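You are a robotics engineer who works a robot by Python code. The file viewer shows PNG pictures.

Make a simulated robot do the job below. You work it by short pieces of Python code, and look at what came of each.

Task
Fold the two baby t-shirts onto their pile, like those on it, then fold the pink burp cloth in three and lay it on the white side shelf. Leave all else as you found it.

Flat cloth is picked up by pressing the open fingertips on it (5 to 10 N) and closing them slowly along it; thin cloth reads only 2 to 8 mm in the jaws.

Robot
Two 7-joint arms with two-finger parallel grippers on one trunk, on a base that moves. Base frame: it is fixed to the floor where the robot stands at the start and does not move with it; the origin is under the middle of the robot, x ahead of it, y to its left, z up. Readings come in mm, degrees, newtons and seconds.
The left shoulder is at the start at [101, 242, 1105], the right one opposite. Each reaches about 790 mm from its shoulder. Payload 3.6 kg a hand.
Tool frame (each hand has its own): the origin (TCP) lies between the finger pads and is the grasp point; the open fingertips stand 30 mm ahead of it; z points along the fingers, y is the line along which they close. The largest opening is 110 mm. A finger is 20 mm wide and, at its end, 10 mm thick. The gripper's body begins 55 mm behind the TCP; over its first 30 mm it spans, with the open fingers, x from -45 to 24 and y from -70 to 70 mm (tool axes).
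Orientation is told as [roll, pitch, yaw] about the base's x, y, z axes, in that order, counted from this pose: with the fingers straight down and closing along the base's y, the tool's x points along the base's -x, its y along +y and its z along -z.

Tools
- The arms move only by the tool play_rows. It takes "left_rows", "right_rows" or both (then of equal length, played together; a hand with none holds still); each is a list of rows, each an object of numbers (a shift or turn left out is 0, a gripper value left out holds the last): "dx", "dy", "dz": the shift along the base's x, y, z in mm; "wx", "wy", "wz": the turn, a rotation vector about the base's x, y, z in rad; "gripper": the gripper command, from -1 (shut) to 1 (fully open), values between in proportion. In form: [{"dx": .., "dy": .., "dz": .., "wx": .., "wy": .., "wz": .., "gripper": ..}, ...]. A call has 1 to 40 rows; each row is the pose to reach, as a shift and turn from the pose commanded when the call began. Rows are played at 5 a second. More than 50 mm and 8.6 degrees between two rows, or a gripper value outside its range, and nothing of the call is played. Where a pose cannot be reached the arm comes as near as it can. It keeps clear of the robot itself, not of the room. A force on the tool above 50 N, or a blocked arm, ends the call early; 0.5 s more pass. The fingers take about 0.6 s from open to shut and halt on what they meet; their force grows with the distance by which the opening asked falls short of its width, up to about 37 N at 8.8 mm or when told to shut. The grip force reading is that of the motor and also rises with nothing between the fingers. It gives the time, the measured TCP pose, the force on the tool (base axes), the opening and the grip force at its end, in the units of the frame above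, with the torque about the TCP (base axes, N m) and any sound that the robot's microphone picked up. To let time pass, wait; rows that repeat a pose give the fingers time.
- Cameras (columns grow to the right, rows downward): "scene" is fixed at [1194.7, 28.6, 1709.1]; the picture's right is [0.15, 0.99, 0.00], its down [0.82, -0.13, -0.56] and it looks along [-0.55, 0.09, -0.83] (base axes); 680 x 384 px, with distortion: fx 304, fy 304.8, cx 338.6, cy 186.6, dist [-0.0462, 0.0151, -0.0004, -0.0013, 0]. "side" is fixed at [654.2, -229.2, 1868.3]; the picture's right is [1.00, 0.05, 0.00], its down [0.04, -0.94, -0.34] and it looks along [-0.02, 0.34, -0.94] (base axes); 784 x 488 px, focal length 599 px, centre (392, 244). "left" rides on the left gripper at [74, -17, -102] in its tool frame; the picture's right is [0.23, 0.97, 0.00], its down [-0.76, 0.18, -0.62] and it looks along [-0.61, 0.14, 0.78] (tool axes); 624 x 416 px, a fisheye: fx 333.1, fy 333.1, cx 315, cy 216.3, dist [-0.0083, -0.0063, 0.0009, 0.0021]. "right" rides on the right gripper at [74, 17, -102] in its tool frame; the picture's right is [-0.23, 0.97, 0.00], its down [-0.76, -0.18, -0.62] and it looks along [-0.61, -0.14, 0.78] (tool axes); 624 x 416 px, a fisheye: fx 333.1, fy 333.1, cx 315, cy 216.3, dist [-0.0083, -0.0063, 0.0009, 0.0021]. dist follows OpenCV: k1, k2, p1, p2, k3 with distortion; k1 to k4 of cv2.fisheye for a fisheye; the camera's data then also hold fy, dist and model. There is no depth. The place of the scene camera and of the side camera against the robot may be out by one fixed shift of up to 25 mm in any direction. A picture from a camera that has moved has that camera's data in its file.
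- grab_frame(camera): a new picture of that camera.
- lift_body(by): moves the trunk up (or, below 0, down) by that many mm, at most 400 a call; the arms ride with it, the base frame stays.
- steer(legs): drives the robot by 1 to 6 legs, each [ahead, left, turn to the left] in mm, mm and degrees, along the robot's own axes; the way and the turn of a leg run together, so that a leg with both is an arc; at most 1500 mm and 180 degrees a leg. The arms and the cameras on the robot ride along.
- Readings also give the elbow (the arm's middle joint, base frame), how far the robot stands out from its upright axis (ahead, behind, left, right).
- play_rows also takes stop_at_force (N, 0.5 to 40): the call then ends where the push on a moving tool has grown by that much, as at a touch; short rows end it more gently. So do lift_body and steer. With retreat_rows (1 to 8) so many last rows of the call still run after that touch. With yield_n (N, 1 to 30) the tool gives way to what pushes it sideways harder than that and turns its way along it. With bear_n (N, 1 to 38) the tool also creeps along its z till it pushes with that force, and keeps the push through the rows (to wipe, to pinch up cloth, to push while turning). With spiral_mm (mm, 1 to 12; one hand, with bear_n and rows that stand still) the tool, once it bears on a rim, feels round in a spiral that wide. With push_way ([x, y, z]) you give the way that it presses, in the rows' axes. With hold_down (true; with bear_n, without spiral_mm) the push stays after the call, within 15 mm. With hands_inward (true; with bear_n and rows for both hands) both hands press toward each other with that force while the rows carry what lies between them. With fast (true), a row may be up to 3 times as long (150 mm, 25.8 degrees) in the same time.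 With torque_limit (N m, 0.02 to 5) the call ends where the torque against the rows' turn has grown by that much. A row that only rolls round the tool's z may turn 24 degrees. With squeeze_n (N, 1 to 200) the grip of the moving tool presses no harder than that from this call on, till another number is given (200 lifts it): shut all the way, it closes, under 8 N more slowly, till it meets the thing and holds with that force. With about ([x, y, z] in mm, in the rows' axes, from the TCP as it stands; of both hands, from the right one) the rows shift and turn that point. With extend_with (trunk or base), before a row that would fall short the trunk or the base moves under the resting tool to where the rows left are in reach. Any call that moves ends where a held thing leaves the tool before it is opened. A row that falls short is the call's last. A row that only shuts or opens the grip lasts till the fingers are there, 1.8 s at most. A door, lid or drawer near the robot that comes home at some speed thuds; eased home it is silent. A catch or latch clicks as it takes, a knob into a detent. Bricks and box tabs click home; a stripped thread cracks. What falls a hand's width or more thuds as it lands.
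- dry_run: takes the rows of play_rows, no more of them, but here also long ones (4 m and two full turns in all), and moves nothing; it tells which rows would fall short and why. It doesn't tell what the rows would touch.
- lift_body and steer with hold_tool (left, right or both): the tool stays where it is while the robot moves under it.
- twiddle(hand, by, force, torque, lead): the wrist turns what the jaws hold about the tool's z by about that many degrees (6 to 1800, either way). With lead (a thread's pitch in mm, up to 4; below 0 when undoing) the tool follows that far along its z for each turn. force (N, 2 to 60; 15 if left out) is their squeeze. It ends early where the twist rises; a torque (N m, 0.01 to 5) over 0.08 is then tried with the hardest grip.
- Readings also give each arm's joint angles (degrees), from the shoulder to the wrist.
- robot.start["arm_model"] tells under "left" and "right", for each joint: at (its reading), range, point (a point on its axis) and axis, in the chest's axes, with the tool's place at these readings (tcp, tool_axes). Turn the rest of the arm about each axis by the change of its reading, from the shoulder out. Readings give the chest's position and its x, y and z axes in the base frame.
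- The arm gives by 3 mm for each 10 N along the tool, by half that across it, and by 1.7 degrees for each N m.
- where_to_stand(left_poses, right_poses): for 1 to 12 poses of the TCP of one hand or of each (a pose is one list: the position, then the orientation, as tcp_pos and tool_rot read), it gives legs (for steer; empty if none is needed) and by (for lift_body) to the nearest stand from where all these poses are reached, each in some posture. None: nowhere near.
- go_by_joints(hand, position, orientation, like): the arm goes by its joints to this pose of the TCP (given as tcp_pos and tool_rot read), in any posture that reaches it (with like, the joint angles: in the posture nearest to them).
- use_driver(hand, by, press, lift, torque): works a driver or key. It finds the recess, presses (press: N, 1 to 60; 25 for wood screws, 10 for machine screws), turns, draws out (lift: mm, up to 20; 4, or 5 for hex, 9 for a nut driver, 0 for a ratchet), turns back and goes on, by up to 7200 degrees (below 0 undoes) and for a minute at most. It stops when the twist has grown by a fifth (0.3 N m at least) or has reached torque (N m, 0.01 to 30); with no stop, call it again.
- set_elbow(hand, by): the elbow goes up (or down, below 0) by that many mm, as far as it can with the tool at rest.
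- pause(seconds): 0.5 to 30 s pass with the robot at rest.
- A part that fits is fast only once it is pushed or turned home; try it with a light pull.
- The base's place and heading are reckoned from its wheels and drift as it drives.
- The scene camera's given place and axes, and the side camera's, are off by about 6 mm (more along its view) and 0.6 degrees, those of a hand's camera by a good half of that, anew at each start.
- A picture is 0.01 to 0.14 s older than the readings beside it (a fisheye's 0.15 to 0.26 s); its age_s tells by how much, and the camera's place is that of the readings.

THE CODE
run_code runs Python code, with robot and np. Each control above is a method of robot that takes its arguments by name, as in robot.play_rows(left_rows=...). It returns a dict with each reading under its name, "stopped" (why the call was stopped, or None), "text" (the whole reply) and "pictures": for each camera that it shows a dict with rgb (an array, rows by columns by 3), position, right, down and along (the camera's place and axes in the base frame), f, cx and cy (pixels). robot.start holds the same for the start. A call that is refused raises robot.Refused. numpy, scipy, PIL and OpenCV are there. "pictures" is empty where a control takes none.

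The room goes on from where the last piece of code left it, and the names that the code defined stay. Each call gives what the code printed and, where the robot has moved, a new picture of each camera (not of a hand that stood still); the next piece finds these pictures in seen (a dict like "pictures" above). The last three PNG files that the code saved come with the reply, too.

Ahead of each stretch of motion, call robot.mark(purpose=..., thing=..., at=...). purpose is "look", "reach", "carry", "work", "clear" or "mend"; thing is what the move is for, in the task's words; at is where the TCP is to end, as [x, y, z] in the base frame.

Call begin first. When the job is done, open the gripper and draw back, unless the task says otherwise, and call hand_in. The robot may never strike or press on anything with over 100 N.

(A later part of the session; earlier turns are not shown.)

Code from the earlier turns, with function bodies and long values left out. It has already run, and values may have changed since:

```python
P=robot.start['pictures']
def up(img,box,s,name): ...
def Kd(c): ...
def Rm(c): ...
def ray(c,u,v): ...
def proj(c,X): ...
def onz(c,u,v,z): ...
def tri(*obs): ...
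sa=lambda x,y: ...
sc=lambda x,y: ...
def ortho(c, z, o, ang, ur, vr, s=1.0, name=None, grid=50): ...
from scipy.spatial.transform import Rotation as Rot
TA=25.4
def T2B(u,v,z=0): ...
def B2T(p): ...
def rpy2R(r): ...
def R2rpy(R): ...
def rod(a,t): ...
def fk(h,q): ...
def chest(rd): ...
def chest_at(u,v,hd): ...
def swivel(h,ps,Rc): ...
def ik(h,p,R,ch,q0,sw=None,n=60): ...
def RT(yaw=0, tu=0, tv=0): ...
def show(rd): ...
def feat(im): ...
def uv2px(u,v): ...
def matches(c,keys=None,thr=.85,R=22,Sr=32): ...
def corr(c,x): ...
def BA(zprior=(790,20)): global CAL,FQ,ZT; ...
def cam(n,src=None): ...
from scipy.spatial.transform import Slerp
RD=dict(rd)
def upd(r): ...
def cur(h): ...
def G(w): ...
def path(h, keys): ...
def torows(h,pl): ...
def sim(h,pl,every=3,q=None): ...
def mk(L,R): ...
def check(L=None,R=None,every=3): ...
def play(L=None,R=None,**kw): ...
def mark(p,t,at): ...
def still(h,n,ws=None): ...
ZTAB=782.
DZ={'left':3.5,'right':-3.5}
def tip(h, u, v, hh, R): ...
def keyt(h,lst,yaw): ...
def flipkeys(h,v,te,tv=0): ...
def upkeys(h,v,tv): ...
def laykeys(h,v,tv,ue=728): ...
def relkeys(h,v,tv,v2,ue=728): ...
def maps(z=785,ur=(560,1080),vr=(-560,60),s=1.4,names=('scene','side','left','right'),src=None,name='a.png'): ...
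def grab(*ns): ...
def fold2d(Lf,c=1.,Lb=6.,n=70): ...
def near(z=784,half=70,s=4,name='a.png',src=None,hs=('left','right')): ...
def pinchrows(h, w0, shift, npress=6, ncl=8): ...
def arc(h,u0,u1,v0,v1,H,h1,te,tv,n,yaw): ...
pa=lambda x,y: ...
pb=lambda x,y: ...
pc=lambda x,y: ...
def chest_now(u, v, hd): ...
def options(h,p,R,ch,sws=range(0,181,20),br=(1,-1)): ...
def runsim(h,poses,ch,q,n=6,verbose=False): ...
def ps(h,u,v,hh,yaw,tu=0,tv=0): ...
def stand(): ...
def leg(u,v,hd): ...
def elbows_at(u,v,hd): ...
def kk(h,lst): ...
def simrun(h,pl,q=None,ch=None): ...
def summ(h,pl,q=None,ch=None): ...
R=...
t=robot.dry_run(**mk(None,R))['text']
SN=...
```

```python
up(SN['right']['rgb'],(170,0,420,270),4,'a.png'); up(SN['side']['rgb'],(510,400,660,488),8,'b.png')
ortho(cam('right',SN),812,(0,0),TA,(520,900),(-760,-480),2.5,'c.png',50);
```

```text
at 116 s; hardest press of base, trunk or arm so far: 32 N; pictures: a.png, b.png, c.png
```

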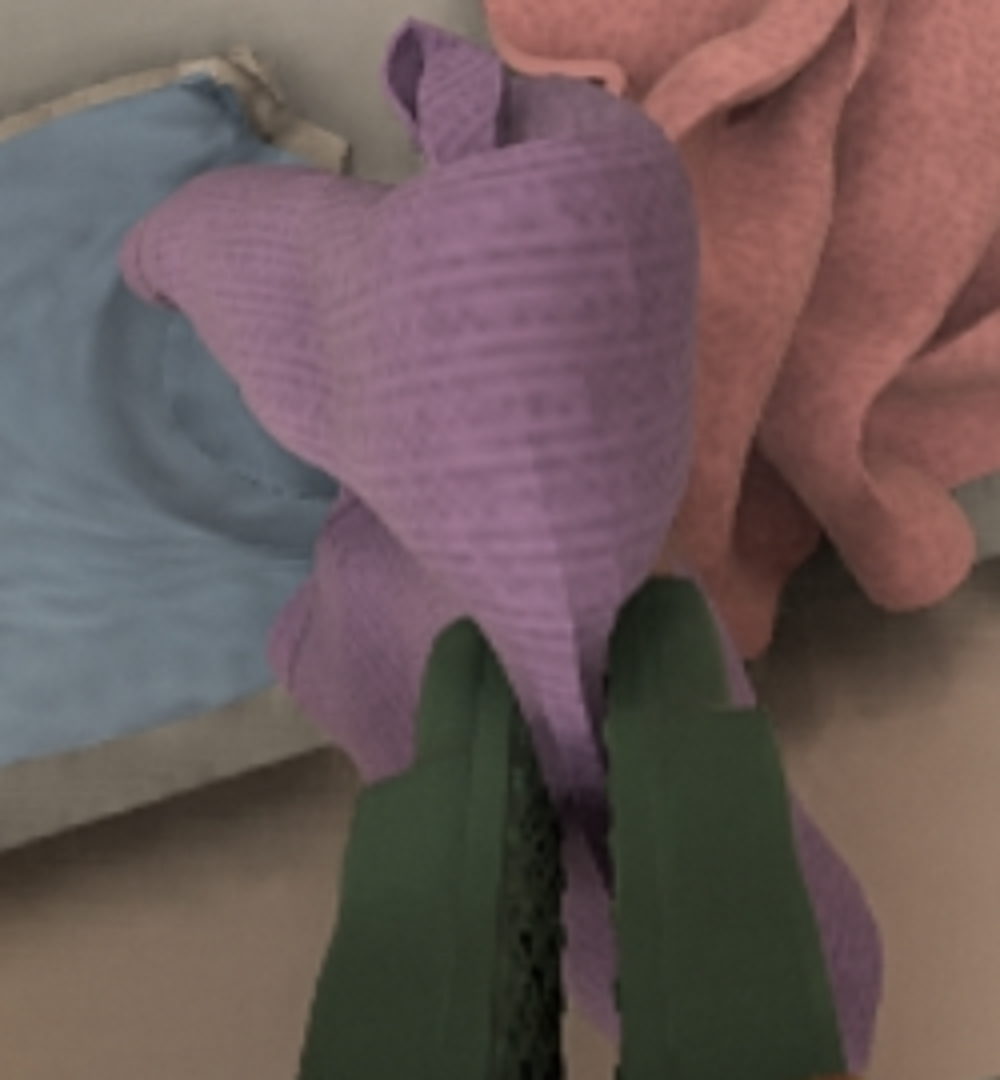

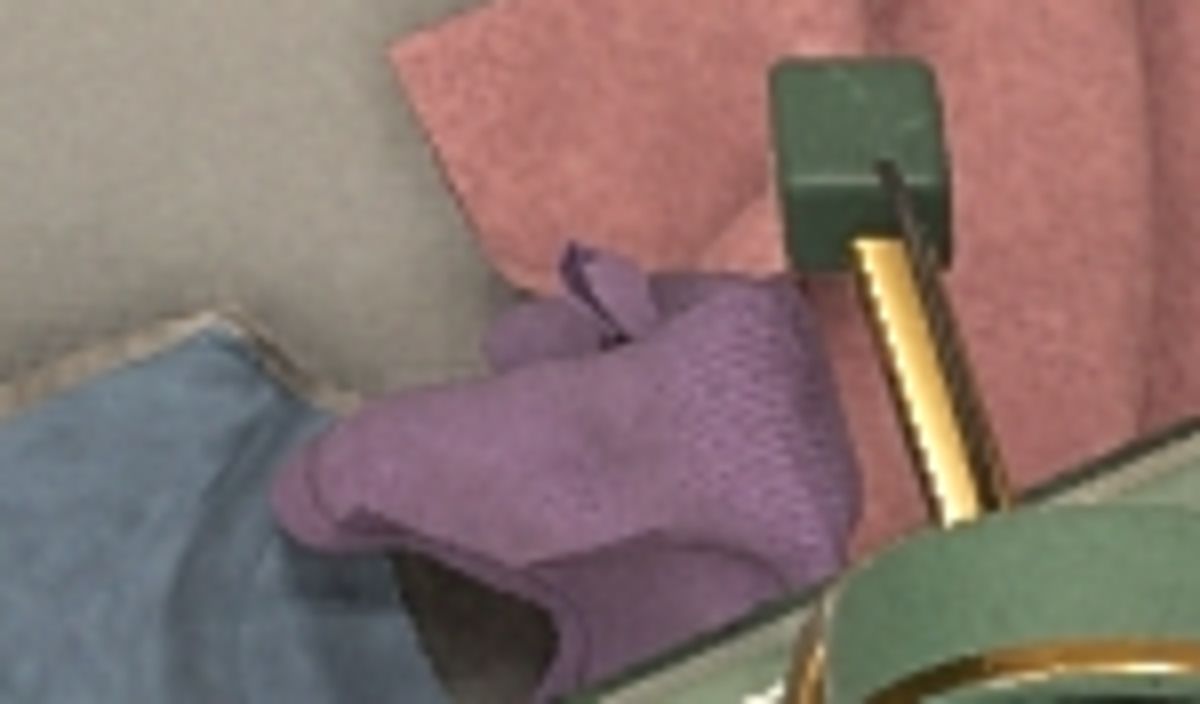

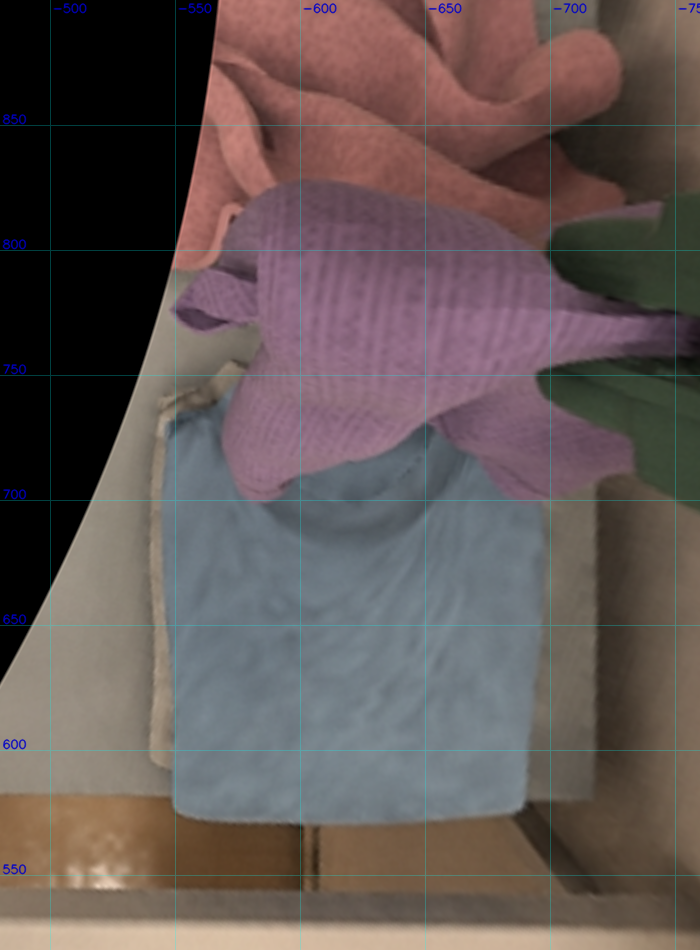

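```python
cr,cd,cs=cam('right',SN),cam('side',SN),cam('scene',SN)
pa=lambda x,y:(170+(x+.5)/4-.5,(y+.5)/4-.5); pb=lambda x,y:(510+(x+.5)/8-.5,400+(y+.5)/8-.5)
for k,(a,b) in {'hem corner':((123,255),(275,500)),'sleeve tip':((410,20),(575,243)),'hem mid':((345,490),(535,565))}.items():
    X,e=tri((cr,*pa(*a)),(cd,*pb(*b))); print(k,B2T(X),np.array(e))
LAY=kk('right',[(4,790,-618,190,-90,30,0,None),(8,765,-618,160,-90,34,0,None),(14,700,-618,122,-90,28,0,None),(20,645,-618,84,-90,20,0,None),(26,606,-618,54,-90,13,0,None)])
sim('right',LAY,3); summ('right',LAY)
```

```text
hem corner [ 713.1 -572.4  879.2] [0.8 0.8]
sleeve tip [ 767.7 -547.2  953.5] [1. 1.]
hem mid [ 739.7 -598.6  950.2] [7.2 7.2]
  r 3 [ 772. -618. 1000.] err 0 el [ 406. -599. 1217.] sw 101 [ 100.   56. -104.   66. -102.   65. -105.]
  r 6 [ 764. -618.  979.] err 0 el [ 380. -614. 1204.] sw 101 [  96.   61. -102.   74. -105.   53.  -97.]
  r 9 [ 737. -618.  957.] err 0 el [ 356. -624. 1197.] sw 102 [  93.   66. -103.   81. -107.   48.  -92.]
  r 12 [ 705. -618.  939.] err 0 el [ 336. -631. 1196.] sw 103 [  92.   70. -104.   86. -110.   49.  -90.]
  r 15 [ 675. -618.  921.] err 0 el [ 320. -636. 1195.] sw 105 [  92.   73. -106.   90. -111.   50.  -89.]
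  r 18 [ 648. -618.  902.] err 0 el [ 310. -638. 1193.] sw 106 [  91.   74. -108.   92. -112.   52.  -90.]
  r 21 [ 626. -618.  885.] err 0 el [ 305. -639. 1192.] sw 108 [  90.   75. -109.   93. -112.   54.  -90.]
  r 24 [ 607. -618.  871.] err 0 el [ 302. -640. 1190.] sw 109 [  89.   76. -110.   93. -113.   55.  -91.]
  r 26 [ 597. -618.  862.] err 0 el [ 303. -640. 1188.] sw 110 [  89.   75. -111.   93. -113.   56.  -91.]
right max step 13 mm 4.9 deg
right err 0 elbow v -640.0 -582.0 zmin 1188.0 margins [67. 71. 36. 51. 51. 85. 57.] end [  89.   75. -111.   93. -113.   56.  -91.] sw 110
at 116 s; hardest press of base, trunk or arm so far: 32 N; pictures: none, as the robot has not moved
```

```python
LAY=kk('right',[(4,778,-619,194,-90,29,0,None),(8,754,-619,163,-90,35,0,None),(14,692,-619,124,-90,30,0,None),(20,642,-619,86,-90,21,0,None),(26,605,-619,55,-90,14,0,None)])
summ('right',LAY)
r=play(None,LAY)
SN=grab('scene','side','right'); up(SN['scene']['rgb'],(130,190,330,340),6,'a.png')
```

```text
right err 0 elbow v -641.0 -586.0 zmin 1189.0 margins [66. 70. 36. 50. 51. 85. 58.] end [  89.   76. -111.   94. -113.   55.  -91.] sw 110
left: T[594.  -49.6 906.3] rpy[  0.1   0.2 107.7] F[-0.  -0.1 -0.3] w28.1 gf0.1 el[ 601.  233. 1165.] q[  88.   29. -103.  116. -132.   93.  -28.]
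right: T[ 596.1 -619.6  863. ] rpy[ 13.9   0.  -64.7] F[0.8 0.4 1.3] w7.6 gf12.7 el[ 297. -640. 1186.] q[  86.   77. -108.   94. -114.   56.  -91.]
right joints allow a turn about the tool's z of: [260.0, -80.0] | robot x, y, heading: [228.1, 10.4, 18.0] | chest [ 253.  -91. 1216.] t 122.1
l swivel 94; r swivel 109;
at 122 s; hardest press of base, trunk or arm so far: 32 N; pictures: scene, right, side, a.png
```

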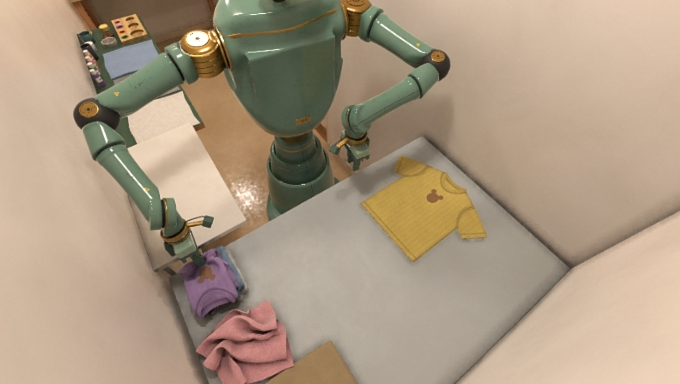

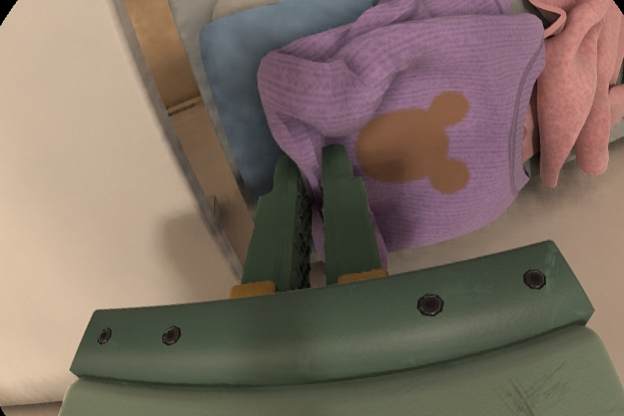

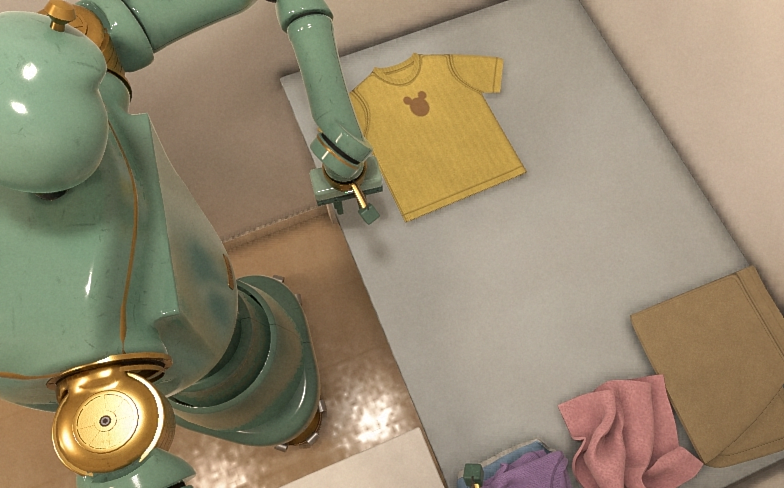

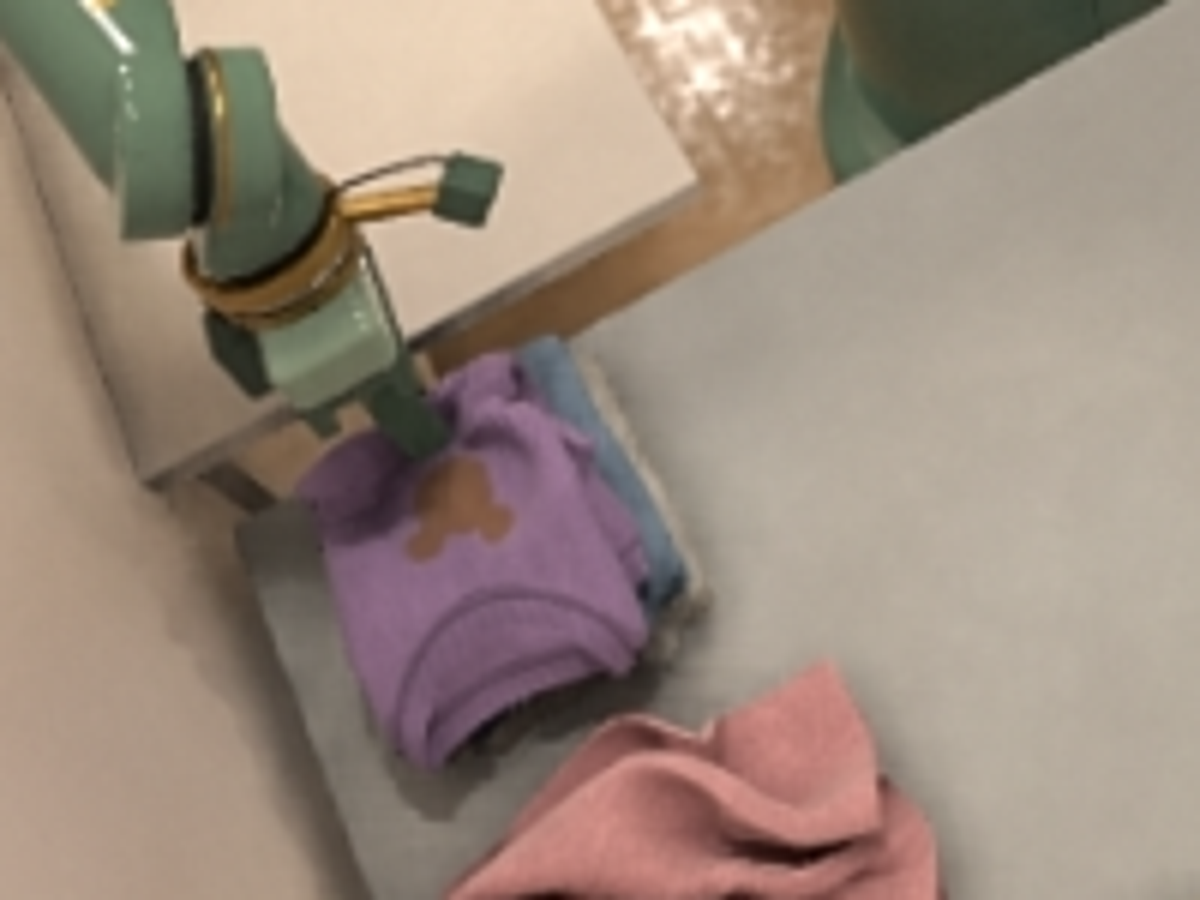

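```python
maps(z=838,ur=(540,820),vr=(-740,-500),s=2.5,names=('scene','side','right'),src=SN)
cr,cd,cs=cam('right',SN),cam('side',SN),cam('scene',SN)
ps_=lambda x,y:(130+(x+.5)/6-.5,190+(y+.5)/6-.5)
for k,(a,b) in {'earL':((449,107),(495,523)),'earR':((449,175),(425,543)),'colL':((545,55),(625,672)),'colR':((528,177),(430,770))}.items():
    X,e=tri((cr,*a),(cs,*ps_(*b))); print(k,B2T(X),np.array(e))
```

```text
earL [ 672.5 -607.8  842.4] [1.2 1.2]
earR [ 666.4 -638.7  850. ] [0.4 0.4]
colL [ 763.8 -591.5  824.7] [3.4 3.4]
colR [ 754.5 -681.3  826.2] [1.5 1.5]
at 122 s; hardest press of base, trunk or arm so far: 32 N; pictures: a.png
```

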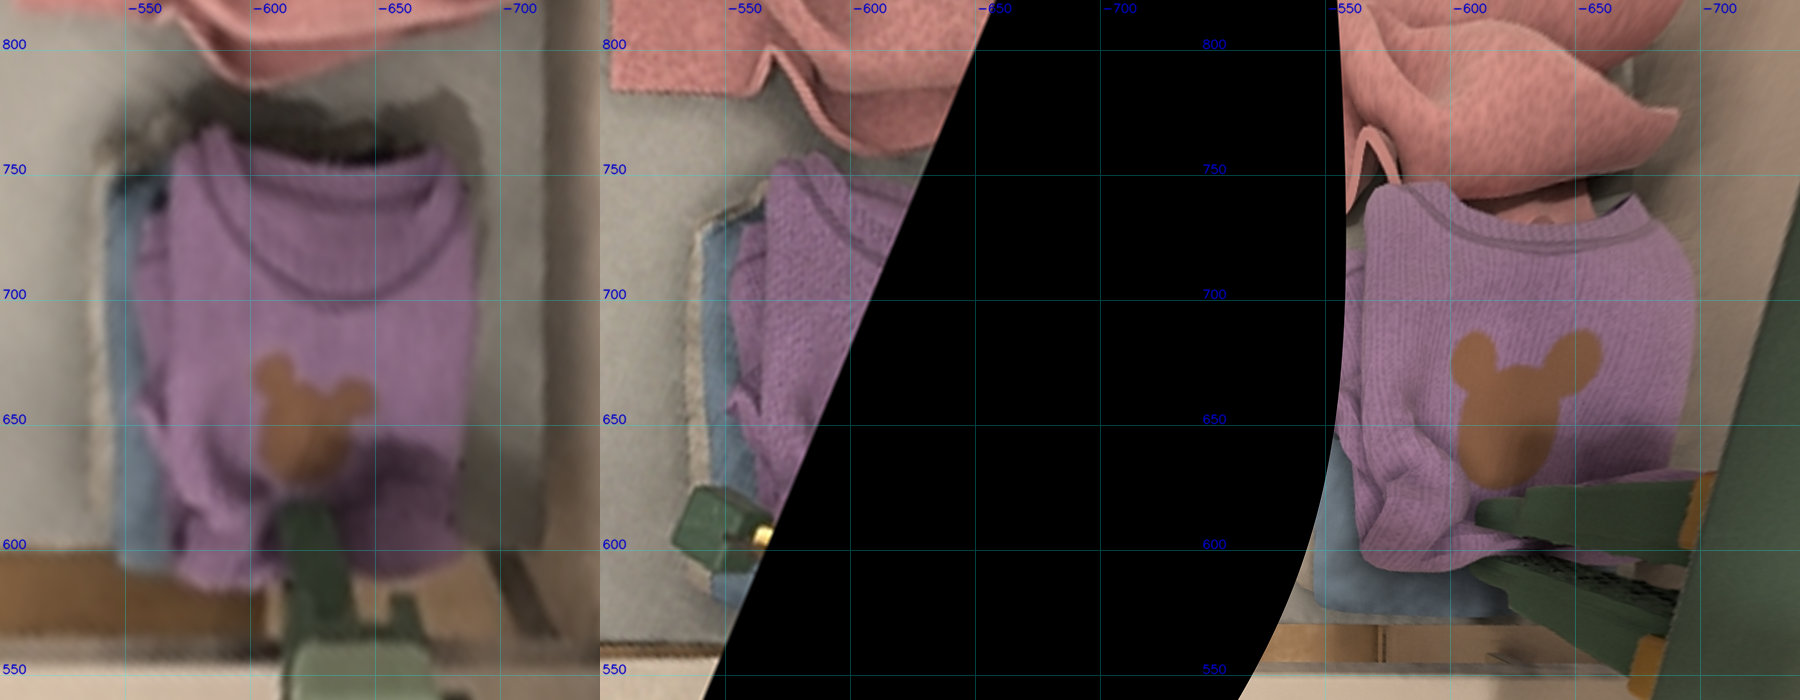

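```python
mark('clear','purple baby t-shirt',(620,-560,960))
R=kk('right',[(2,601,-615,56,-90,14,0,8),(4,595,-615,57,-90,13,0,24),(6,592,-615,69,-90,11,0,26),(9,568,-613,73,-90,7,0,26),(11,565,-608,105,-90,4,0,28),(15,620,-555,160,-90,0,0,44)])
q,e,E,mg,s=simrun('right',R); summ('right',R); assert E[:,1].min()>-650
r=play(None,R)
SN=grab('scene','side','right'); up(SN['scene']['rgb'],(160,220,290,340),8,'b.png'); maps(z=838,ur=(540,820),vr=(-740,-500),s=2.5,names=('scene','side','right'),src=SN)
```

```text
right err 0 elbow v -644.0 -629.0 zmin 1187.0 margins [69. 66. 38. 42. 45. 70. 73.] end [ 101.   68. -105.   97. -118.   94.  -97.] sw 99
left: T[594.1 -49.7 906.3] rpy[  0.1   0.2 107.7] F[ 0.2 -0.1  0. ] w28.1 gf0.1 el[ 601.  233. 1165.] q[  88.   29. -103.  116. -132.   93.  -28.]
right: T[ 617.6 -554.9  968.5] rpy[  0.1   0.  -64.8] F[-0.3 -0.7 -0.4] w43.9 gf0.1 el[ 343. -629. 1220.] q[ 103.   68. -108.   98. -117.   93.  -96.]
right joints allow a turn about the tool's z of: [270.0, -80.0] | robot x, y, heading: [228.1, 10.4, 18.0] | chest [ 253.  -91. 1216.] t 125.6
l swivel 94; r swivel 100;
at 126 s; hardest press of base, trunk or arm so far: 32 N; pictures: scene, right, side, b.png, a.png
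```

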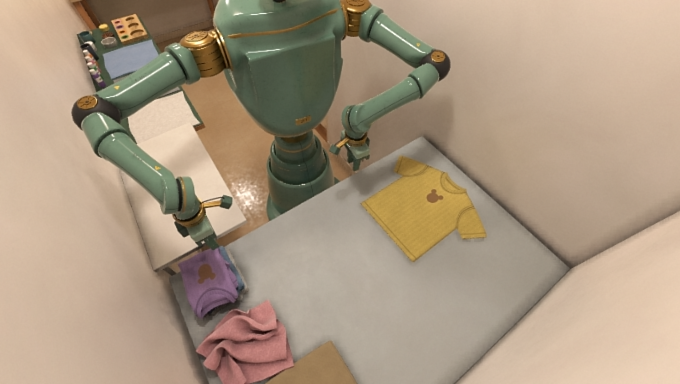

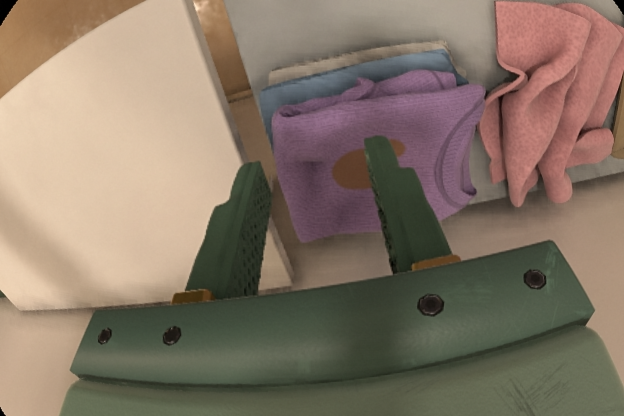

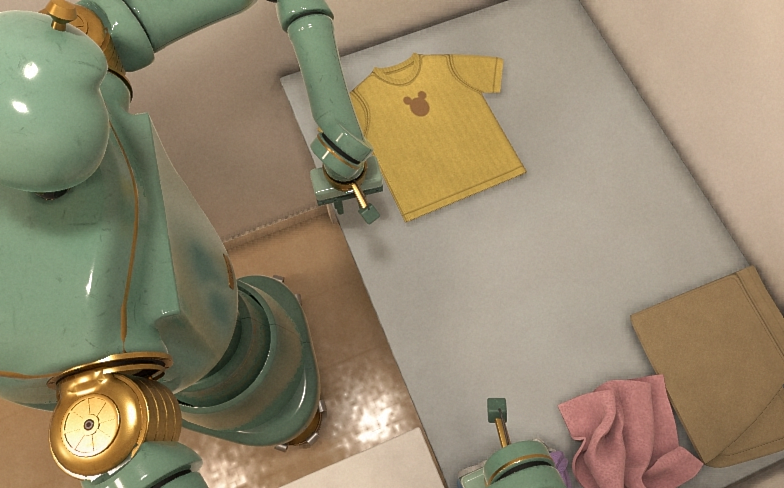

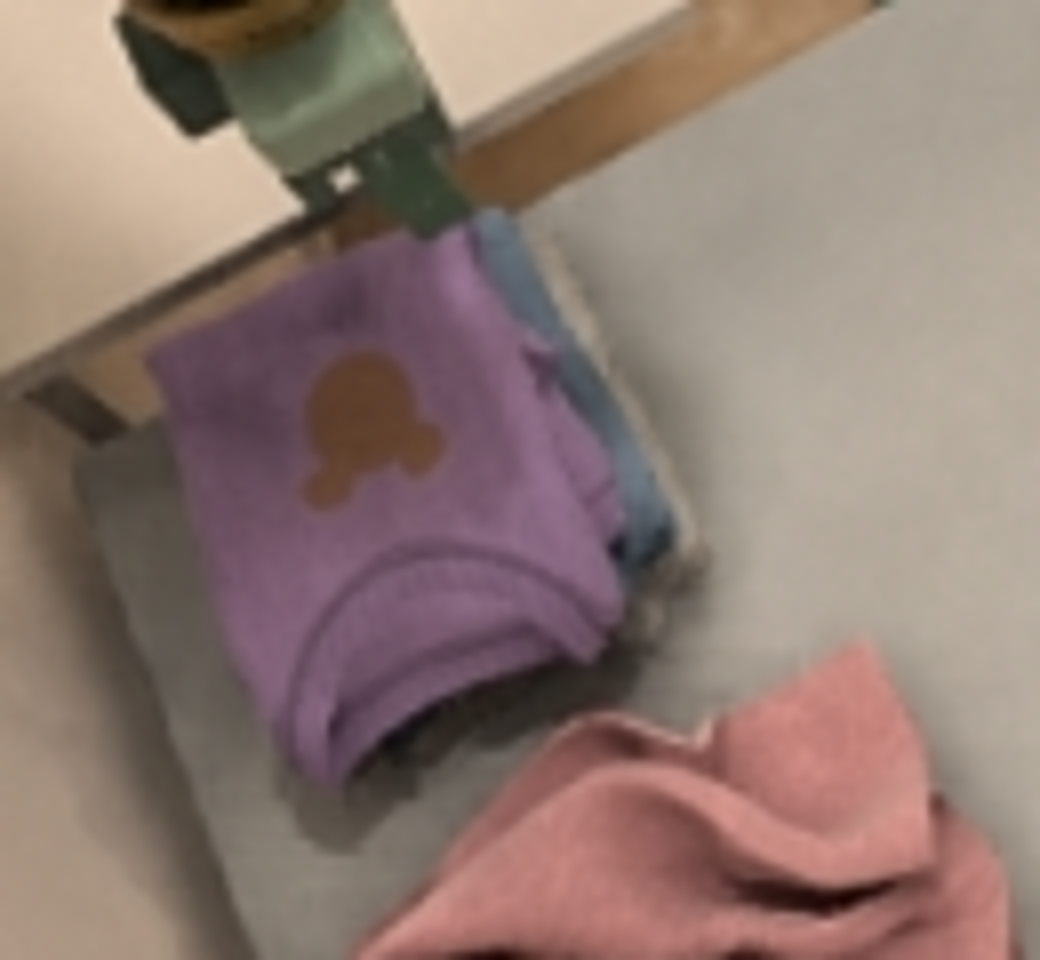

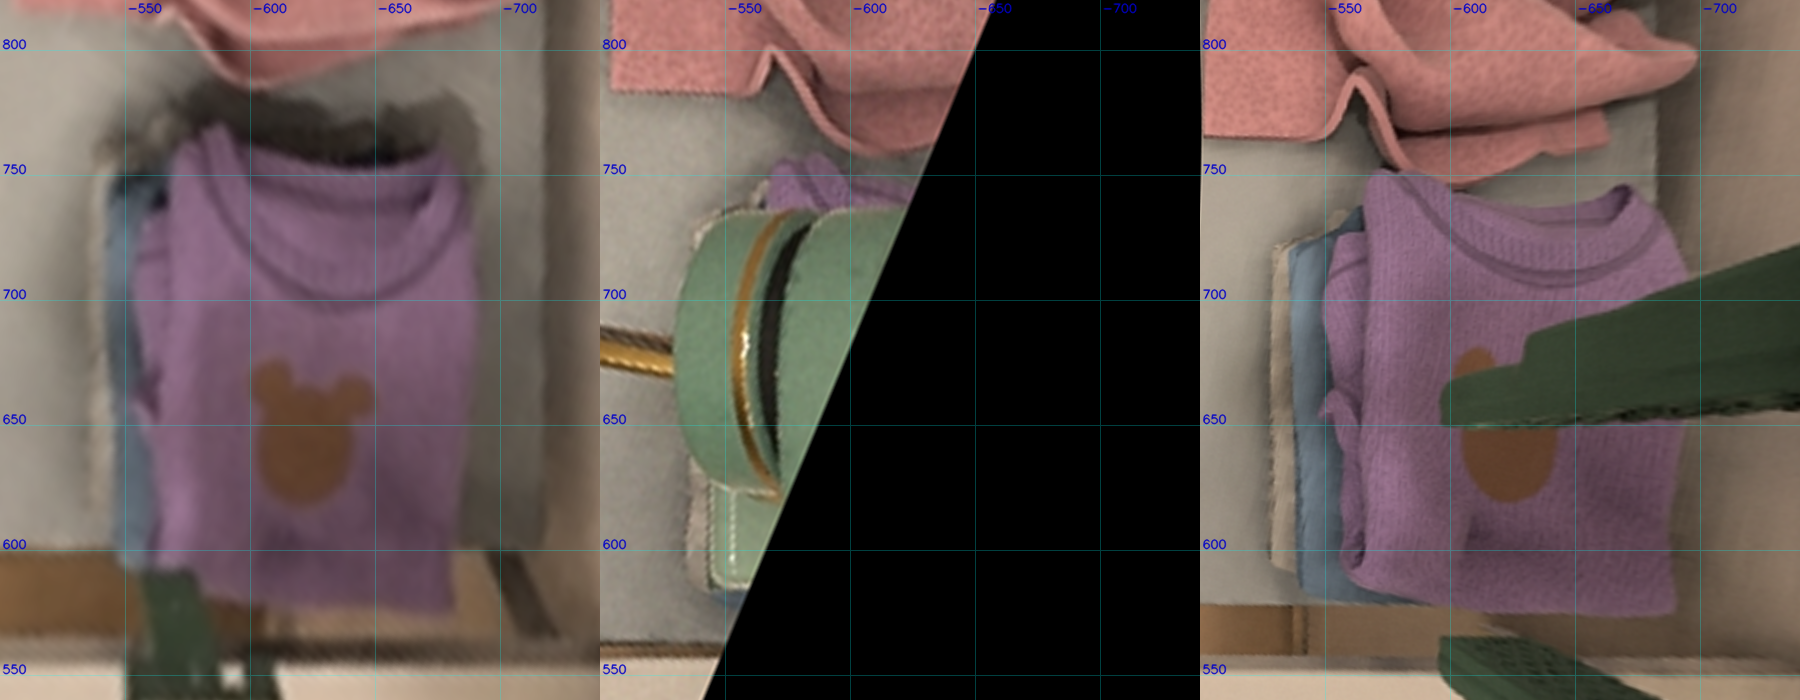

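```python
for k in ('y_hemN','y_hemF','y_bear','y_slA','y_slF','y_pitN','y_pitF'): print(k,FQ[k])
def rs(h,poses,ch,q,n=4):
    q=np.array(q,float); x,Rx,_,_=fk(h,q); p0=B2T(ch[1]@x+ch[0]); Ra=ch[1]@Rx; pl=[]
    for p,R in poses:
        sl=Slerp([0,1],Rot.from_matrix([Ra,R]))
        pl+=[(p0+(p-p0)*f,sl(f).as_matrix(),None) for f in np.arange(1,n+1)/n]; p0,Ra=p,R
    return simrun(h,pl,q,ch)
def fmt(o):
    q,e,E,mg,s=o; return f"err {e:.0f} el {E[:,1].min():.0f}..{E[:,1].max():.0f} mg {mg.min():.0f}(J{mg.argmin()+1})"
for u0,v0,hd in [(400,-180,0),(400,-180,8),(400,-150,8),(400,-200,15),(410,-170,14),(400,-130,0)]:
    ch=chest_now(u0,v0,hd); print((u0,v0,hd))
    for tv in (0,10,20):
        print('   L',tv,fmt(rs('left',[ps('left',880,100,90,90,0,tv),ps('left',900,225,40,90,0,tv),ps('left',900,225,0,90,0,tv),ps('left',900,215,150,90,5,tv),ps('left',960,100,290,90,12,tv)],ch,RD['left_joint angles'])),end='')
    print()
    for tv in (0,10,20,30):
        print('   R',tv,fmt(rs('right',[ps('right',850,-200,90,-90,0,tv),ps('right',907,-58,0,-90,0,tv),ps('right',907,-68,150,-90,5,tv),ps('right',960,-183,290,-90,12,tv)],ch,ik('right',T2B(480,-300,950),RT(-90),chest(RD),RD['right_joint angles'])[0])),end='')
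    print()
```

```text
y_hemN [689.9 -83.5]
y_hemF [955.5 -78.6]
y_bear [817.7 143. ]
y_slA [603.1 176.2]
y_slF [1033.9  184.9]
y_pitN [684.3 117.1]
y_pitF [952.1 125.3]
(400, -180, 0)
   L 0 err 0 el 225..332 mg 30(J4)   L 10 err 0 el 216..320 mg 31(J4)   L 20 err 0 el 207..302 mg 27(J3)
   R 0 err 10 el -599..-249 mg -5(J2)   R 10 err 0 el -609..-301 mg 6(J2)   R 20 err 0 el -618..-348 mg 12(J4)   R 30 err 0 el -626..-381 mg 12(J4)
(400, -180, 8)
   L 0 err 0 el 252..319 mg 33(J4)   L 10 err 0 el 233..305 mg 34(J4)   L 20 err 0 el 207..286 mg 29(J3)
   R 0 err 0 el -567..-287 mg 12(J4)   R 10 err 0 el -577..-336 mg 11(J4)   R 20 err 0 el -587..-374 mg 10(J4)   R 30 err 0 el -597..-405 mg 10(J4)
(400, -150, 8)
   L 0 err 0 el 271..341 mg 33(J4)   L 10 err 0 el 246..325 mg 34(J4)   L 20 err 0 el 217..302 mg 29(J3)
   R 0 err 0 el -544..-295 mg 11(J4)   R 10 err 0 el -555..-339 mg 10(J4)   R 20 err 0 el -564..-375 mg 10(J4)   R 30 err 0 el -576..-404 mg 9(J4)
(400, -200, 15)
   L 0 err 0 el 220..284 mg 36(J4)   L 10 err 0 el 200..272 mg 35(J5)   L 20 err 0 el 176..255 mg 30(J3)
   R 0 err 0 el -549..-304 mg 11(J4)   R 10 err 0 el -560..-349 mg 10(J4)   R 20 err 0 el -571..-387 mg 9(J4)   R 30 err 0 el -587..-419 mg 9(J4)
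(410, -170, 14)
   L 0 err 0 el 249..317 mg 35(J4)   L 10 err 0 el 226..303 mg 35(J5)   L 20 err 0 el 199..282 mg 30(J3)
   R 0 err 0 el -532..-312 mg 10(J4)   R 10 err 0 el -543..-354 mg 9(J4)   R 20 err 0 el -556..-390 mg 8(J4)   R 30 err 0 el -578..-420 mg 8(J4)
(400, -130, 0)
   L 0 err 0 el 265..369 mg 31(J4)   L 10 err 0 el 256..352 mg 32(J4)   L 20 err 0 el 244..328 mg 28(J3)
   R 0 err 0 el -560..-270 mg 10(J2)   R 10 err 0 el -570..-318 mg 12(J4)   R 20 err 0 el -579..-355 mg 11(J4)   R 30 err 0 el -587..-383 mg 11(J4)
at 126 s; hardest press of base, trunk or arm so far: 32 N; pictures: none, as the robot has not moved
```

```python
cl0,cr0=cam('left',P),cam('right',P)
for k,(a,b) in {'lower front left':((805/2,248/2),(1025/2,89/2)),'upper front left':((858/2,325/2),(1148/2,136/2)),'panel corner':((480/2,321/2),(716/2,303/2)),'panel corner2':((661/2,285/2),(898/2,183/2)),'leg foot L':((785/2,183/2),(957/2,40/2)),'leg foot R':((318/2,284/2),(512/2,338/2))}.items():
    X,e=tri((cl0,*a),(cr0,*b)); print(k,B2T(X),np.array(e))
qR=ik('right',T2B(520,-330,980),RT(-90),chest(RD),RD['right_joint angles'])[0]
for u0,v0,hd in [(390,-210,20),(380,-210,22),(370,-210,20),(390,-230,20),(380,-225,26),(360,-200,22)]:
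    ch=chest_now(u0,v0,hd); print((u0,v0,hd))
    for tv in (0,10,15):
        print('   L',tv,fmt(rs('left',[ps('left',880,140,90,90,0,tv),ps('left',900,225,40,90,0,tv),ps('left',900,225,0,90,0,tv),ps('left',900,205,150,90,5,tv),ps('left',940,100,290,90,12,tv)],ch,RD['left_joint angles'])),end='')
    print()
    for tv in (0,):
        print('   R',tv,fmt(rs('right',[ps('right',850,-200,90,-90,0,tv),ps('right',907,-58,0,-90,0,tv),ps('right',907,-78,150,-90,5,tv),ps('right',960,-183,290,-90,12,tv)],ch,qR)),end='')
    print()
```

```text
lower front left [679.9 292.3 184.9] [5.1 5.1]
upper front left [676.  304.6 474.9] [3. 3.]
panel corner [ 734.1 -330.3  128.3] [4.2 4.2]
panel corner2 [713.3  29.7 166.7] [6.5 6.5]
leg foot L [632.  307.3 -41. ] [5. 5.]
leg foot R [ 599.7 -693.    35.9] [3.9 3.9]
(390, -210, 20)
   L 0 err 982 el 110..259 mg -253(J3)   L 10 err 0 el 163..252 mg 28(J4)   L 15 err 0 el 161..248 mg 31(J4)
   R 0 err 0 el -545..-308 mg 15(J4)
(380, -210, 22)
   L 0 err 19 el 107..260 mg -1(J4)   L 10 err 10 el 127..254 mg 13(J4)   L 15 err 8 el 116..251 mg 13(J4)
   R 0 err 0 el -534..-307 mg 15(J4)
(370, -210, 20)
   L 0 err 20 el 113..256 mg 0(J4)   L 10 err 11 el 117..250 mg 9(J4)   L 15 err 9 el 107..246 mg 9(J4)
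   R 0 err 0 el -545..-296 mg 16(J4)
(390, -230, 20)
   L 0 err 9 el 127..241 mg 9(J4)   L 10 err 0 el 134..235 mg 20(J4)   L 15 err 0 el 138..231 mg 25(J4)
   R 0 err 0 el -560..-304 mg 16(J4)
(380, -225, 26)
   L 0 err 37 el 102..252 mg -3(J3)   L 10 err 274 el 85..246 mg -54(J3)   L 15 err 25 el 67..243 mg -9(J3)
   R 0 err 0 el -523..-312 mg 15(J4)
(360, -200, 22)
   L 0 err 33 el 121..267 mg -1(J3)   L 10 err 24 el 95..260 mg -6(J3)   L 15 err 22 el 80..257 mg -9(J3)
   R 0 err 0 el -527..-298 mg 16(J4)
at 126 s; hardest press of base, trunk or arm so far: 32 N; pictures: none, as the robot has not moved
```

```python
def F2T(fr,x,y):
    u0,v0,hd=fr; a=np.radians(hd); return u0+x*np.cos(a)-y*np.sin(a), v0+x*np.sin(a)+y*np.cos(a)
def T2F(fr,u,v):
    u0,v0,hd=fr; a=np.radians(hd); return (u-u0)*np.cos(a)+(v-v0)*np.sin(a), -(u-u0)*np.sin(a)+(v-v0)*np.cos(a)
def pf(h,fr,x,y,hh,yaw,tu=0,tv=0):
    R=rod([0,0,1],np.radians(fr[2]))@RT(yaw,tu,tv); return tip(h,*F2T(fr,x,y),hh,R),R
def tip(h,u,v,hh,R):
    z=B2T(R[:,2]); y=B2T(R[:,1]); return np.array([u,v,ZTAB+hh+DZ[h]])-30*z-{'left':1.,'right':2.}[h]*y
def kf(h,fr,lst): return path(h,[(t,*pf(h,fr,x,y,hh,yaw,tu,tv),w) for t,x,y,hh,yaw,tu,tv,w in lst])
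def drive_elbows(tgt,qs=None):
    u0,v0,h0=stand(); a,l,th=leg(*tgt); out={h:[] for h in ('left','right')}; u,v=u0,v0; n=20
    for i in range(n):
        hd=h0+th*(i+.5)/n; u,v=F2T((u,v,hd),a/n,l/n); ch=chest_now(u,v,h0+th*(i+1)/n)
        for h in out: out[h].append(B2T(ch[1]@fk(h,(qs or {}).get(h,RD[h+'_joint angles']))[2][3]+ch[0])[1])
    return round(max(out['left'])),round(min(out['right']))
YS=(395,-230,18); ch=chest_now(*YS); fr=stand()
L0=kf('left',fr,[(9,470,130,130,80,0,4,44)]); R0_=kf('right',fr,[(9,500,-170,150,-95,0,0,44)])
qL=summ('left',L0); qR=summ('right',R0_); print(drive_elbows(YS,{'left':qL,'right':qR}))
sl=[ps('left',890,190,60,91,0,8),ps('left',900,225,0,91,0,8),ps('left',900,205,150,94,3,8),pf('left',YS,615,35,295,90,12,5),pf('left',YS,460,35,150,90,10,4),pf('left',YS,352,35,12,90,8,4),pf('left',YS,338,35,60,90,6,4),pf('left',YS,560,-20,60,56),pf('left',YS,560,-20,0,56),pf('left',YS,460,-20,80,90,5),pf('left',YS,350,-20,20,123,8),pf('left',YS,325,-35,30,123,0),pf('left',YS,400,150,150,90,0)]
sr=[ps('right',900,-80,60,-89),ps('right',907,-58,0,-89),ps('right',907,-78,150,-86,3),pf('right',YS,615,-248,295,-90,12,-3),pf('right',YS,460,-248,150,-90,10,-5),pf('right',YS,352,-248,12,-90,8,-5),pf('right',YS,338,-248,60,-90,6,-5),pf('right',YS,500,-250,0,-90),pf('right',YS,440,-250,15,-90,20),pf('right',YS,400,-250,60,-90,0),pf('right',YS,390,-240,0,-180),pf('right',YS,390,-100,75,-180,0,-12),pf('right',YS,390,20,50,-180,0,-22),pf('right',YS,390,65,50,-180,0,-10),pf('right',YS,390,-80,10,-180,0,12),pf('right',YS,400,-100,220,-140,0,0)]
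for h,sq,q in (('left',sl,qL),('right',sr,qR)):
    for i in range(1,len(sq)+1):
        o=rs(h,sq[:i],ch,q); print(h[0],sq[i-1][0].round(),'el',o[2][-1].round(),o[0].round(),'err',round(o[1]))
    print(fmt(o))
```

```text
left err 0 elbow v 230.0 235.0 zmin 1170.0 margins [ 73.  51.  42.  30.  33.  69. 114.] end [  97.   28. -105.   98. -122.   95.  -58.] sw 100
right err 0 elbow v -624.0 -527.0 zmin 1206.0 margins [68. 59. 40. 43. 44. 70. 82.] end [  97.   36. -101.   95. -120.   94.  -53.] sw 98
(230, -537)
l [891. 186. 875.] el [ 625.  209. 1168.] [  90.   24. -109.   59. -117.   84.  -94.] err 0
l [901. 221. 815.] el [ 637.  171. 1120.] [  81.   17. -106.   35. -113.   77. -106.] err 0
l [899. 201. 965.] el [ 613.  229. 1219.] [ 100.   29. -108.   65. -116.   90.  -94.] err 0
l [ 965.  -11. 1110.] el [ 675.   93. 1288.] [ 112.    1. -102.   53. -116.  104.  -72.] err 0
l [818. -58. 965.] el [ 656.  166. 1221.] [ 100.   15. -104.  100. -129.   95.  -31.] err 0
l [717. -91. 827.] el [ 650.  151. 1128.] [  83.   12. -115.  109. -147.   90.  -11.] err 0
l [704. -95. 875.] el [ 654.  159. 1156.] [  88.   13. -111.  115. -141.   94.  -11.] err 0
l [935. -76. 876.] el [ 685.   42. 1152.] [  87.   -9. -108.   40. -109.   85.  -99.] err 0
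l [935. -76. 816.] el [ 671.  -15. 1108.] [  77.  -18. -108.   17. -108.   81. -110.] err 0
l [ 837. -107.  895.] el [ 674.  118. 1179.] [  92.    5. -108.   85. -123.   84.  -31.] err 0
l [ 731. -141.  835.] el [ 661.  119. 1121.] [  82.    6. -111.  104. -146.   89.   24.] err 0
l [ 716. -162.  846.] el [ 663.  111. 1117.] [  81.    5. -108.  102. -137.   90.   19.] err 0
l [730.  37. 966.] el [ 574.  265. 1239.] [ 105.   38. -111.  119. -118.   87.  -36.] err 0
err 0 el -15..265 mg 5(J2)
r [898. -80. 868.] el [ 817. -346. 1138.] [  84.    6. -100.   65. -123.   89.  -38.] err 0
r [905. -58. 808.] el [ 785. -301. 1102.] [  77.   -4. -100.   44. -123.   83.  -45.] err 0
r [903. -78. 958.] el [ 829. -356. 1195.] [  94.    8.  -99.   73. -122.   96.  -40.] err 0
r [1048. -277. 1102.] el [ 826. -505. 1281.] [ 113.   35. -103.   75. -117.   99.  -81.] err 0
r [ 902. -324.  958.] el [ 801. -590. 1219.] [ 101.   52. -108.  117. -133.   90.  -50.] err 0
r [ 800. -357.  820.] el [ 785. -603. 1146.] [  81.   54. -117.  125. -156.   81.  -29.] err 0
r [ 787. -361.  868.] el [ 782. -616. 1171.] [  88.   57. -116.  132. -150.   87.  -32.] err 0
r [ 946. -314.  808.] el [ 817. -531. 1140.] [  82.   40. -108.   83. -119.   72.  -62.] err 0
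r [ 879. -336.  821.] el [ 783. -605. 1144.] [  80.   54. -113.  115. -158.   68.  -27.] err 0
r [ 851. -345.  868.] el [ 793. -601. 1180.] [  91.   54. -113.  115. -129.   79.  -47.] err 0
r [ 839. -336.  808.] el [ 779. -595. 1113.] [  70.   52.  -98.  110. -141.   82.   41.] err 0
r [ 794. -197.  882.] el [ 830. -437. 1135.] [  83.   22. -101.  107. -144.  110.   52.] err 0
r [756. -78. 856.] el [ 782. -281. 1122.] [  81.   -8. -106.   76. -143.  117.   49.] err 0
r [744. -41. 858.] el [ 780. -289. 1106.] [  77.   -7.  -99.   77. -144.  109.   52.] err 0
r [ 792. -190.  818.] el [ 792. -511. 1062.] [  63.   34.  -89.  106. -142.   83.   50.] err 0
r [ 805. -200. 1028.] el [ 836. -488. 1223.] [  99.   32.  -91.  117. -123.  108.   10.] err 0
err 0 el -616..-281 mg 6(J5)
at 126 s; hardest press of base, trunk or arm so far: 32 N; pictures: none, as the robot has not moved
```

```python
mark('reach','yellow baby t-shirt',(907,-58,812))
r=play(L0,R0_)
print(drive_elbows(YS)); assert drive_elbows(YS)[0]<245
r=upd(robot.steer(legs=[leg(*YS)])); show(r); print(stand())
SN=grab('left','right')
for h in ('left','right'):
    m=matches(SN[h],'y_')
    for k,px in m.items(): print(h,k,B2T(onz(cam(h,SN),*px,785+DZ[h]*.5))[:2]-FQ[k])
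```

```text
left: T[694.2 -22.6 945.2] rpy[ 0.7 -3.9 98. ] F[-0.  -0.1 -0.1] w44.2 gf0.0 el[ 605.  231. 1210.] q[  98.   28. -105.   99. -122.   94.  -58.]
right: T[ 682.4 -320.3  957.9] rpy[  0.   -0.3 -76.7] F[-0.   0.1  0.2] w43.9 gf0.0 el[ 488. -526. 1204.] q[  96.   36. -101.   96. -121.   95.  -54.]
left joints allow a turn about the tool's z of: [120.0, -250.0] | right joints allow a turn about the tool's z of: [250.0, -120.0] | robot x, y, heading: [228.1, 10.4, 18.0] | chest [ 253.  -91. 1216.] t 128.5
l swivel 101; r swivel 97; 
(230, -537)
left: T[812.   38.3 945.7] rpy[  0.6  -3.9 123.2] F[0. 0. 0.] w44.2 gf0.0 el[ 624.  230. 1210.] q[  98.   28. -105.   99. -122.   94.  -58.]
right: T[ 928.  -236.1  958.2] rpy[  0.   -0.3 -51.5] F[ 0.4  0.1 -0.3] w43.9 gf0.1 el[ 839. -506. 1204.] q[  96.   36. -101.   96. -121.   95.  -54.]
robot x, y, heading: [459.1, -31.8, 43.2] | chest [ 442. -211. 1216.] t 131.6
(np.float64(401.08109571132144), np.float64(-225.65018205843722), 17.800000000000004)
left y_slF [ 5.8 -7.3]
left y_slA2 [ 4.4 -5.3]
left y_slF2 [ 4.6 -8.2]
left y_pitF [ 5.4 -8.6]
at 132 s; hardest press of base, trunk or arm so far: 32 N; pictures: scene, right, left, side
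```

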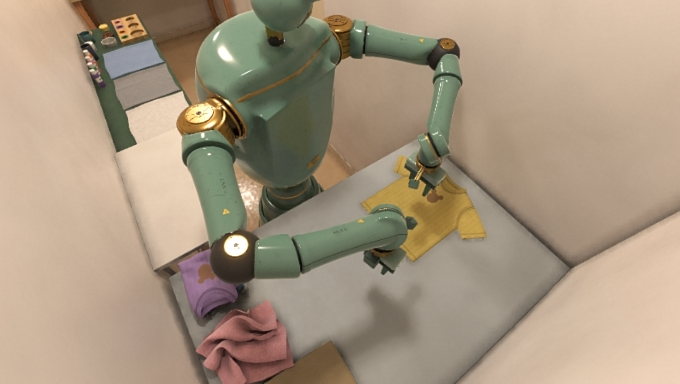

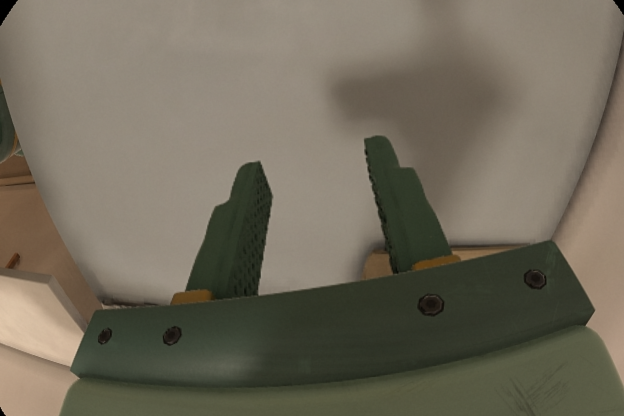

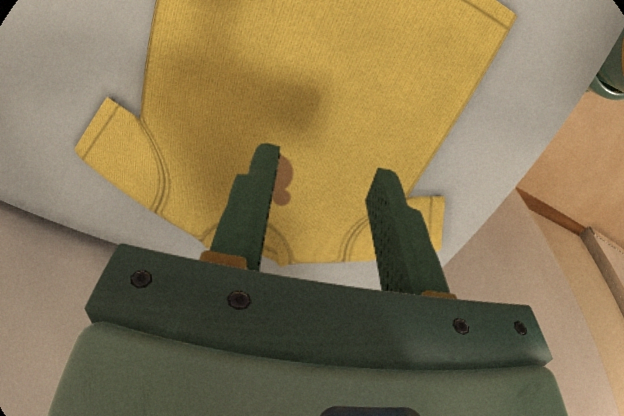

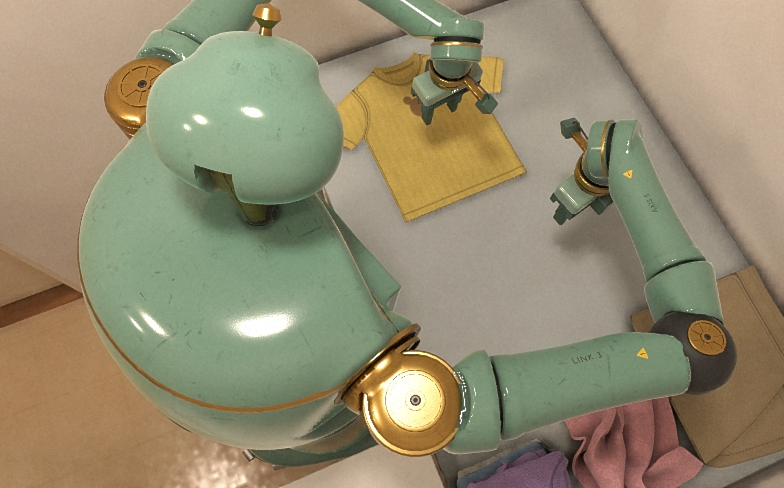

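```python
L=kk('left',[(4,865,100,85,91,0,6,44),(8,898,185,55,91,0,8,44),(11,905,214,30,91,0,8,44)])
R=kk('right',[(4,922,-160,110,-92,0,0,44),(8,914,-85,55,-89,0,0,44),(11,912,-66,30,-89,0,0,44)])
summ('left',L); summ('right',R); assert simrun('left',L)[2][:,1].max()<246
t=robot.dry_run(**mk(L,R))['text']; print(t); assert t.startswith('every')
r=play(L,R)
SN=grab('left','right'); near(z=785,half=100,s=4,src=SN)
```

```text
left err 0 elbow v 196.0 225.0 zmin 1145.0 margins [74. 44. 38. 46. 43. 71. 72.] end [  85.   21. -108.   48. -115.   80. -100.] sw 106
right err 0 elbow v -487.0 -322.0 zmin 1118.0 margins [ 76.  24.  47.  51.  40.  69. 123.] end [  80.    1.  -99.   55. -124.   86.  -42.] sw 91
every row is in reach
left: T[906.1 209.5 845.3] rpy[  0.1  -8.  116.3] F[ 0.  -0.4 -0.1] w44.2 gf0.2 el[ 640.  196. 1146.] q[  86.   21. -108.   48. -114.   80. -100.]
right: T[911.4 -66.6 838.4] rpy[  0.1   0.1 -63.7] F[ 0.   0.  -0.1] w43.9 gf0.1 el[ 810. -324. 1120.] q[  80.    1. -100.   56. -123.   86.  -41.]
left joints allow a turn about the tool's z of: [70.0, -280.0] | right joints allow a turn about the tool's z of: [230.0, -130.0] | robot x, y, heading: [458.9, -31.9, 43.2] | chest [ 442. -211. 1216.] t 135.0
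l swivel 107; r swivel 91;
at 135 s; hardest press of base, trunk or arm so far: 32 N; pictures: scene, right, left, side, a.png
```

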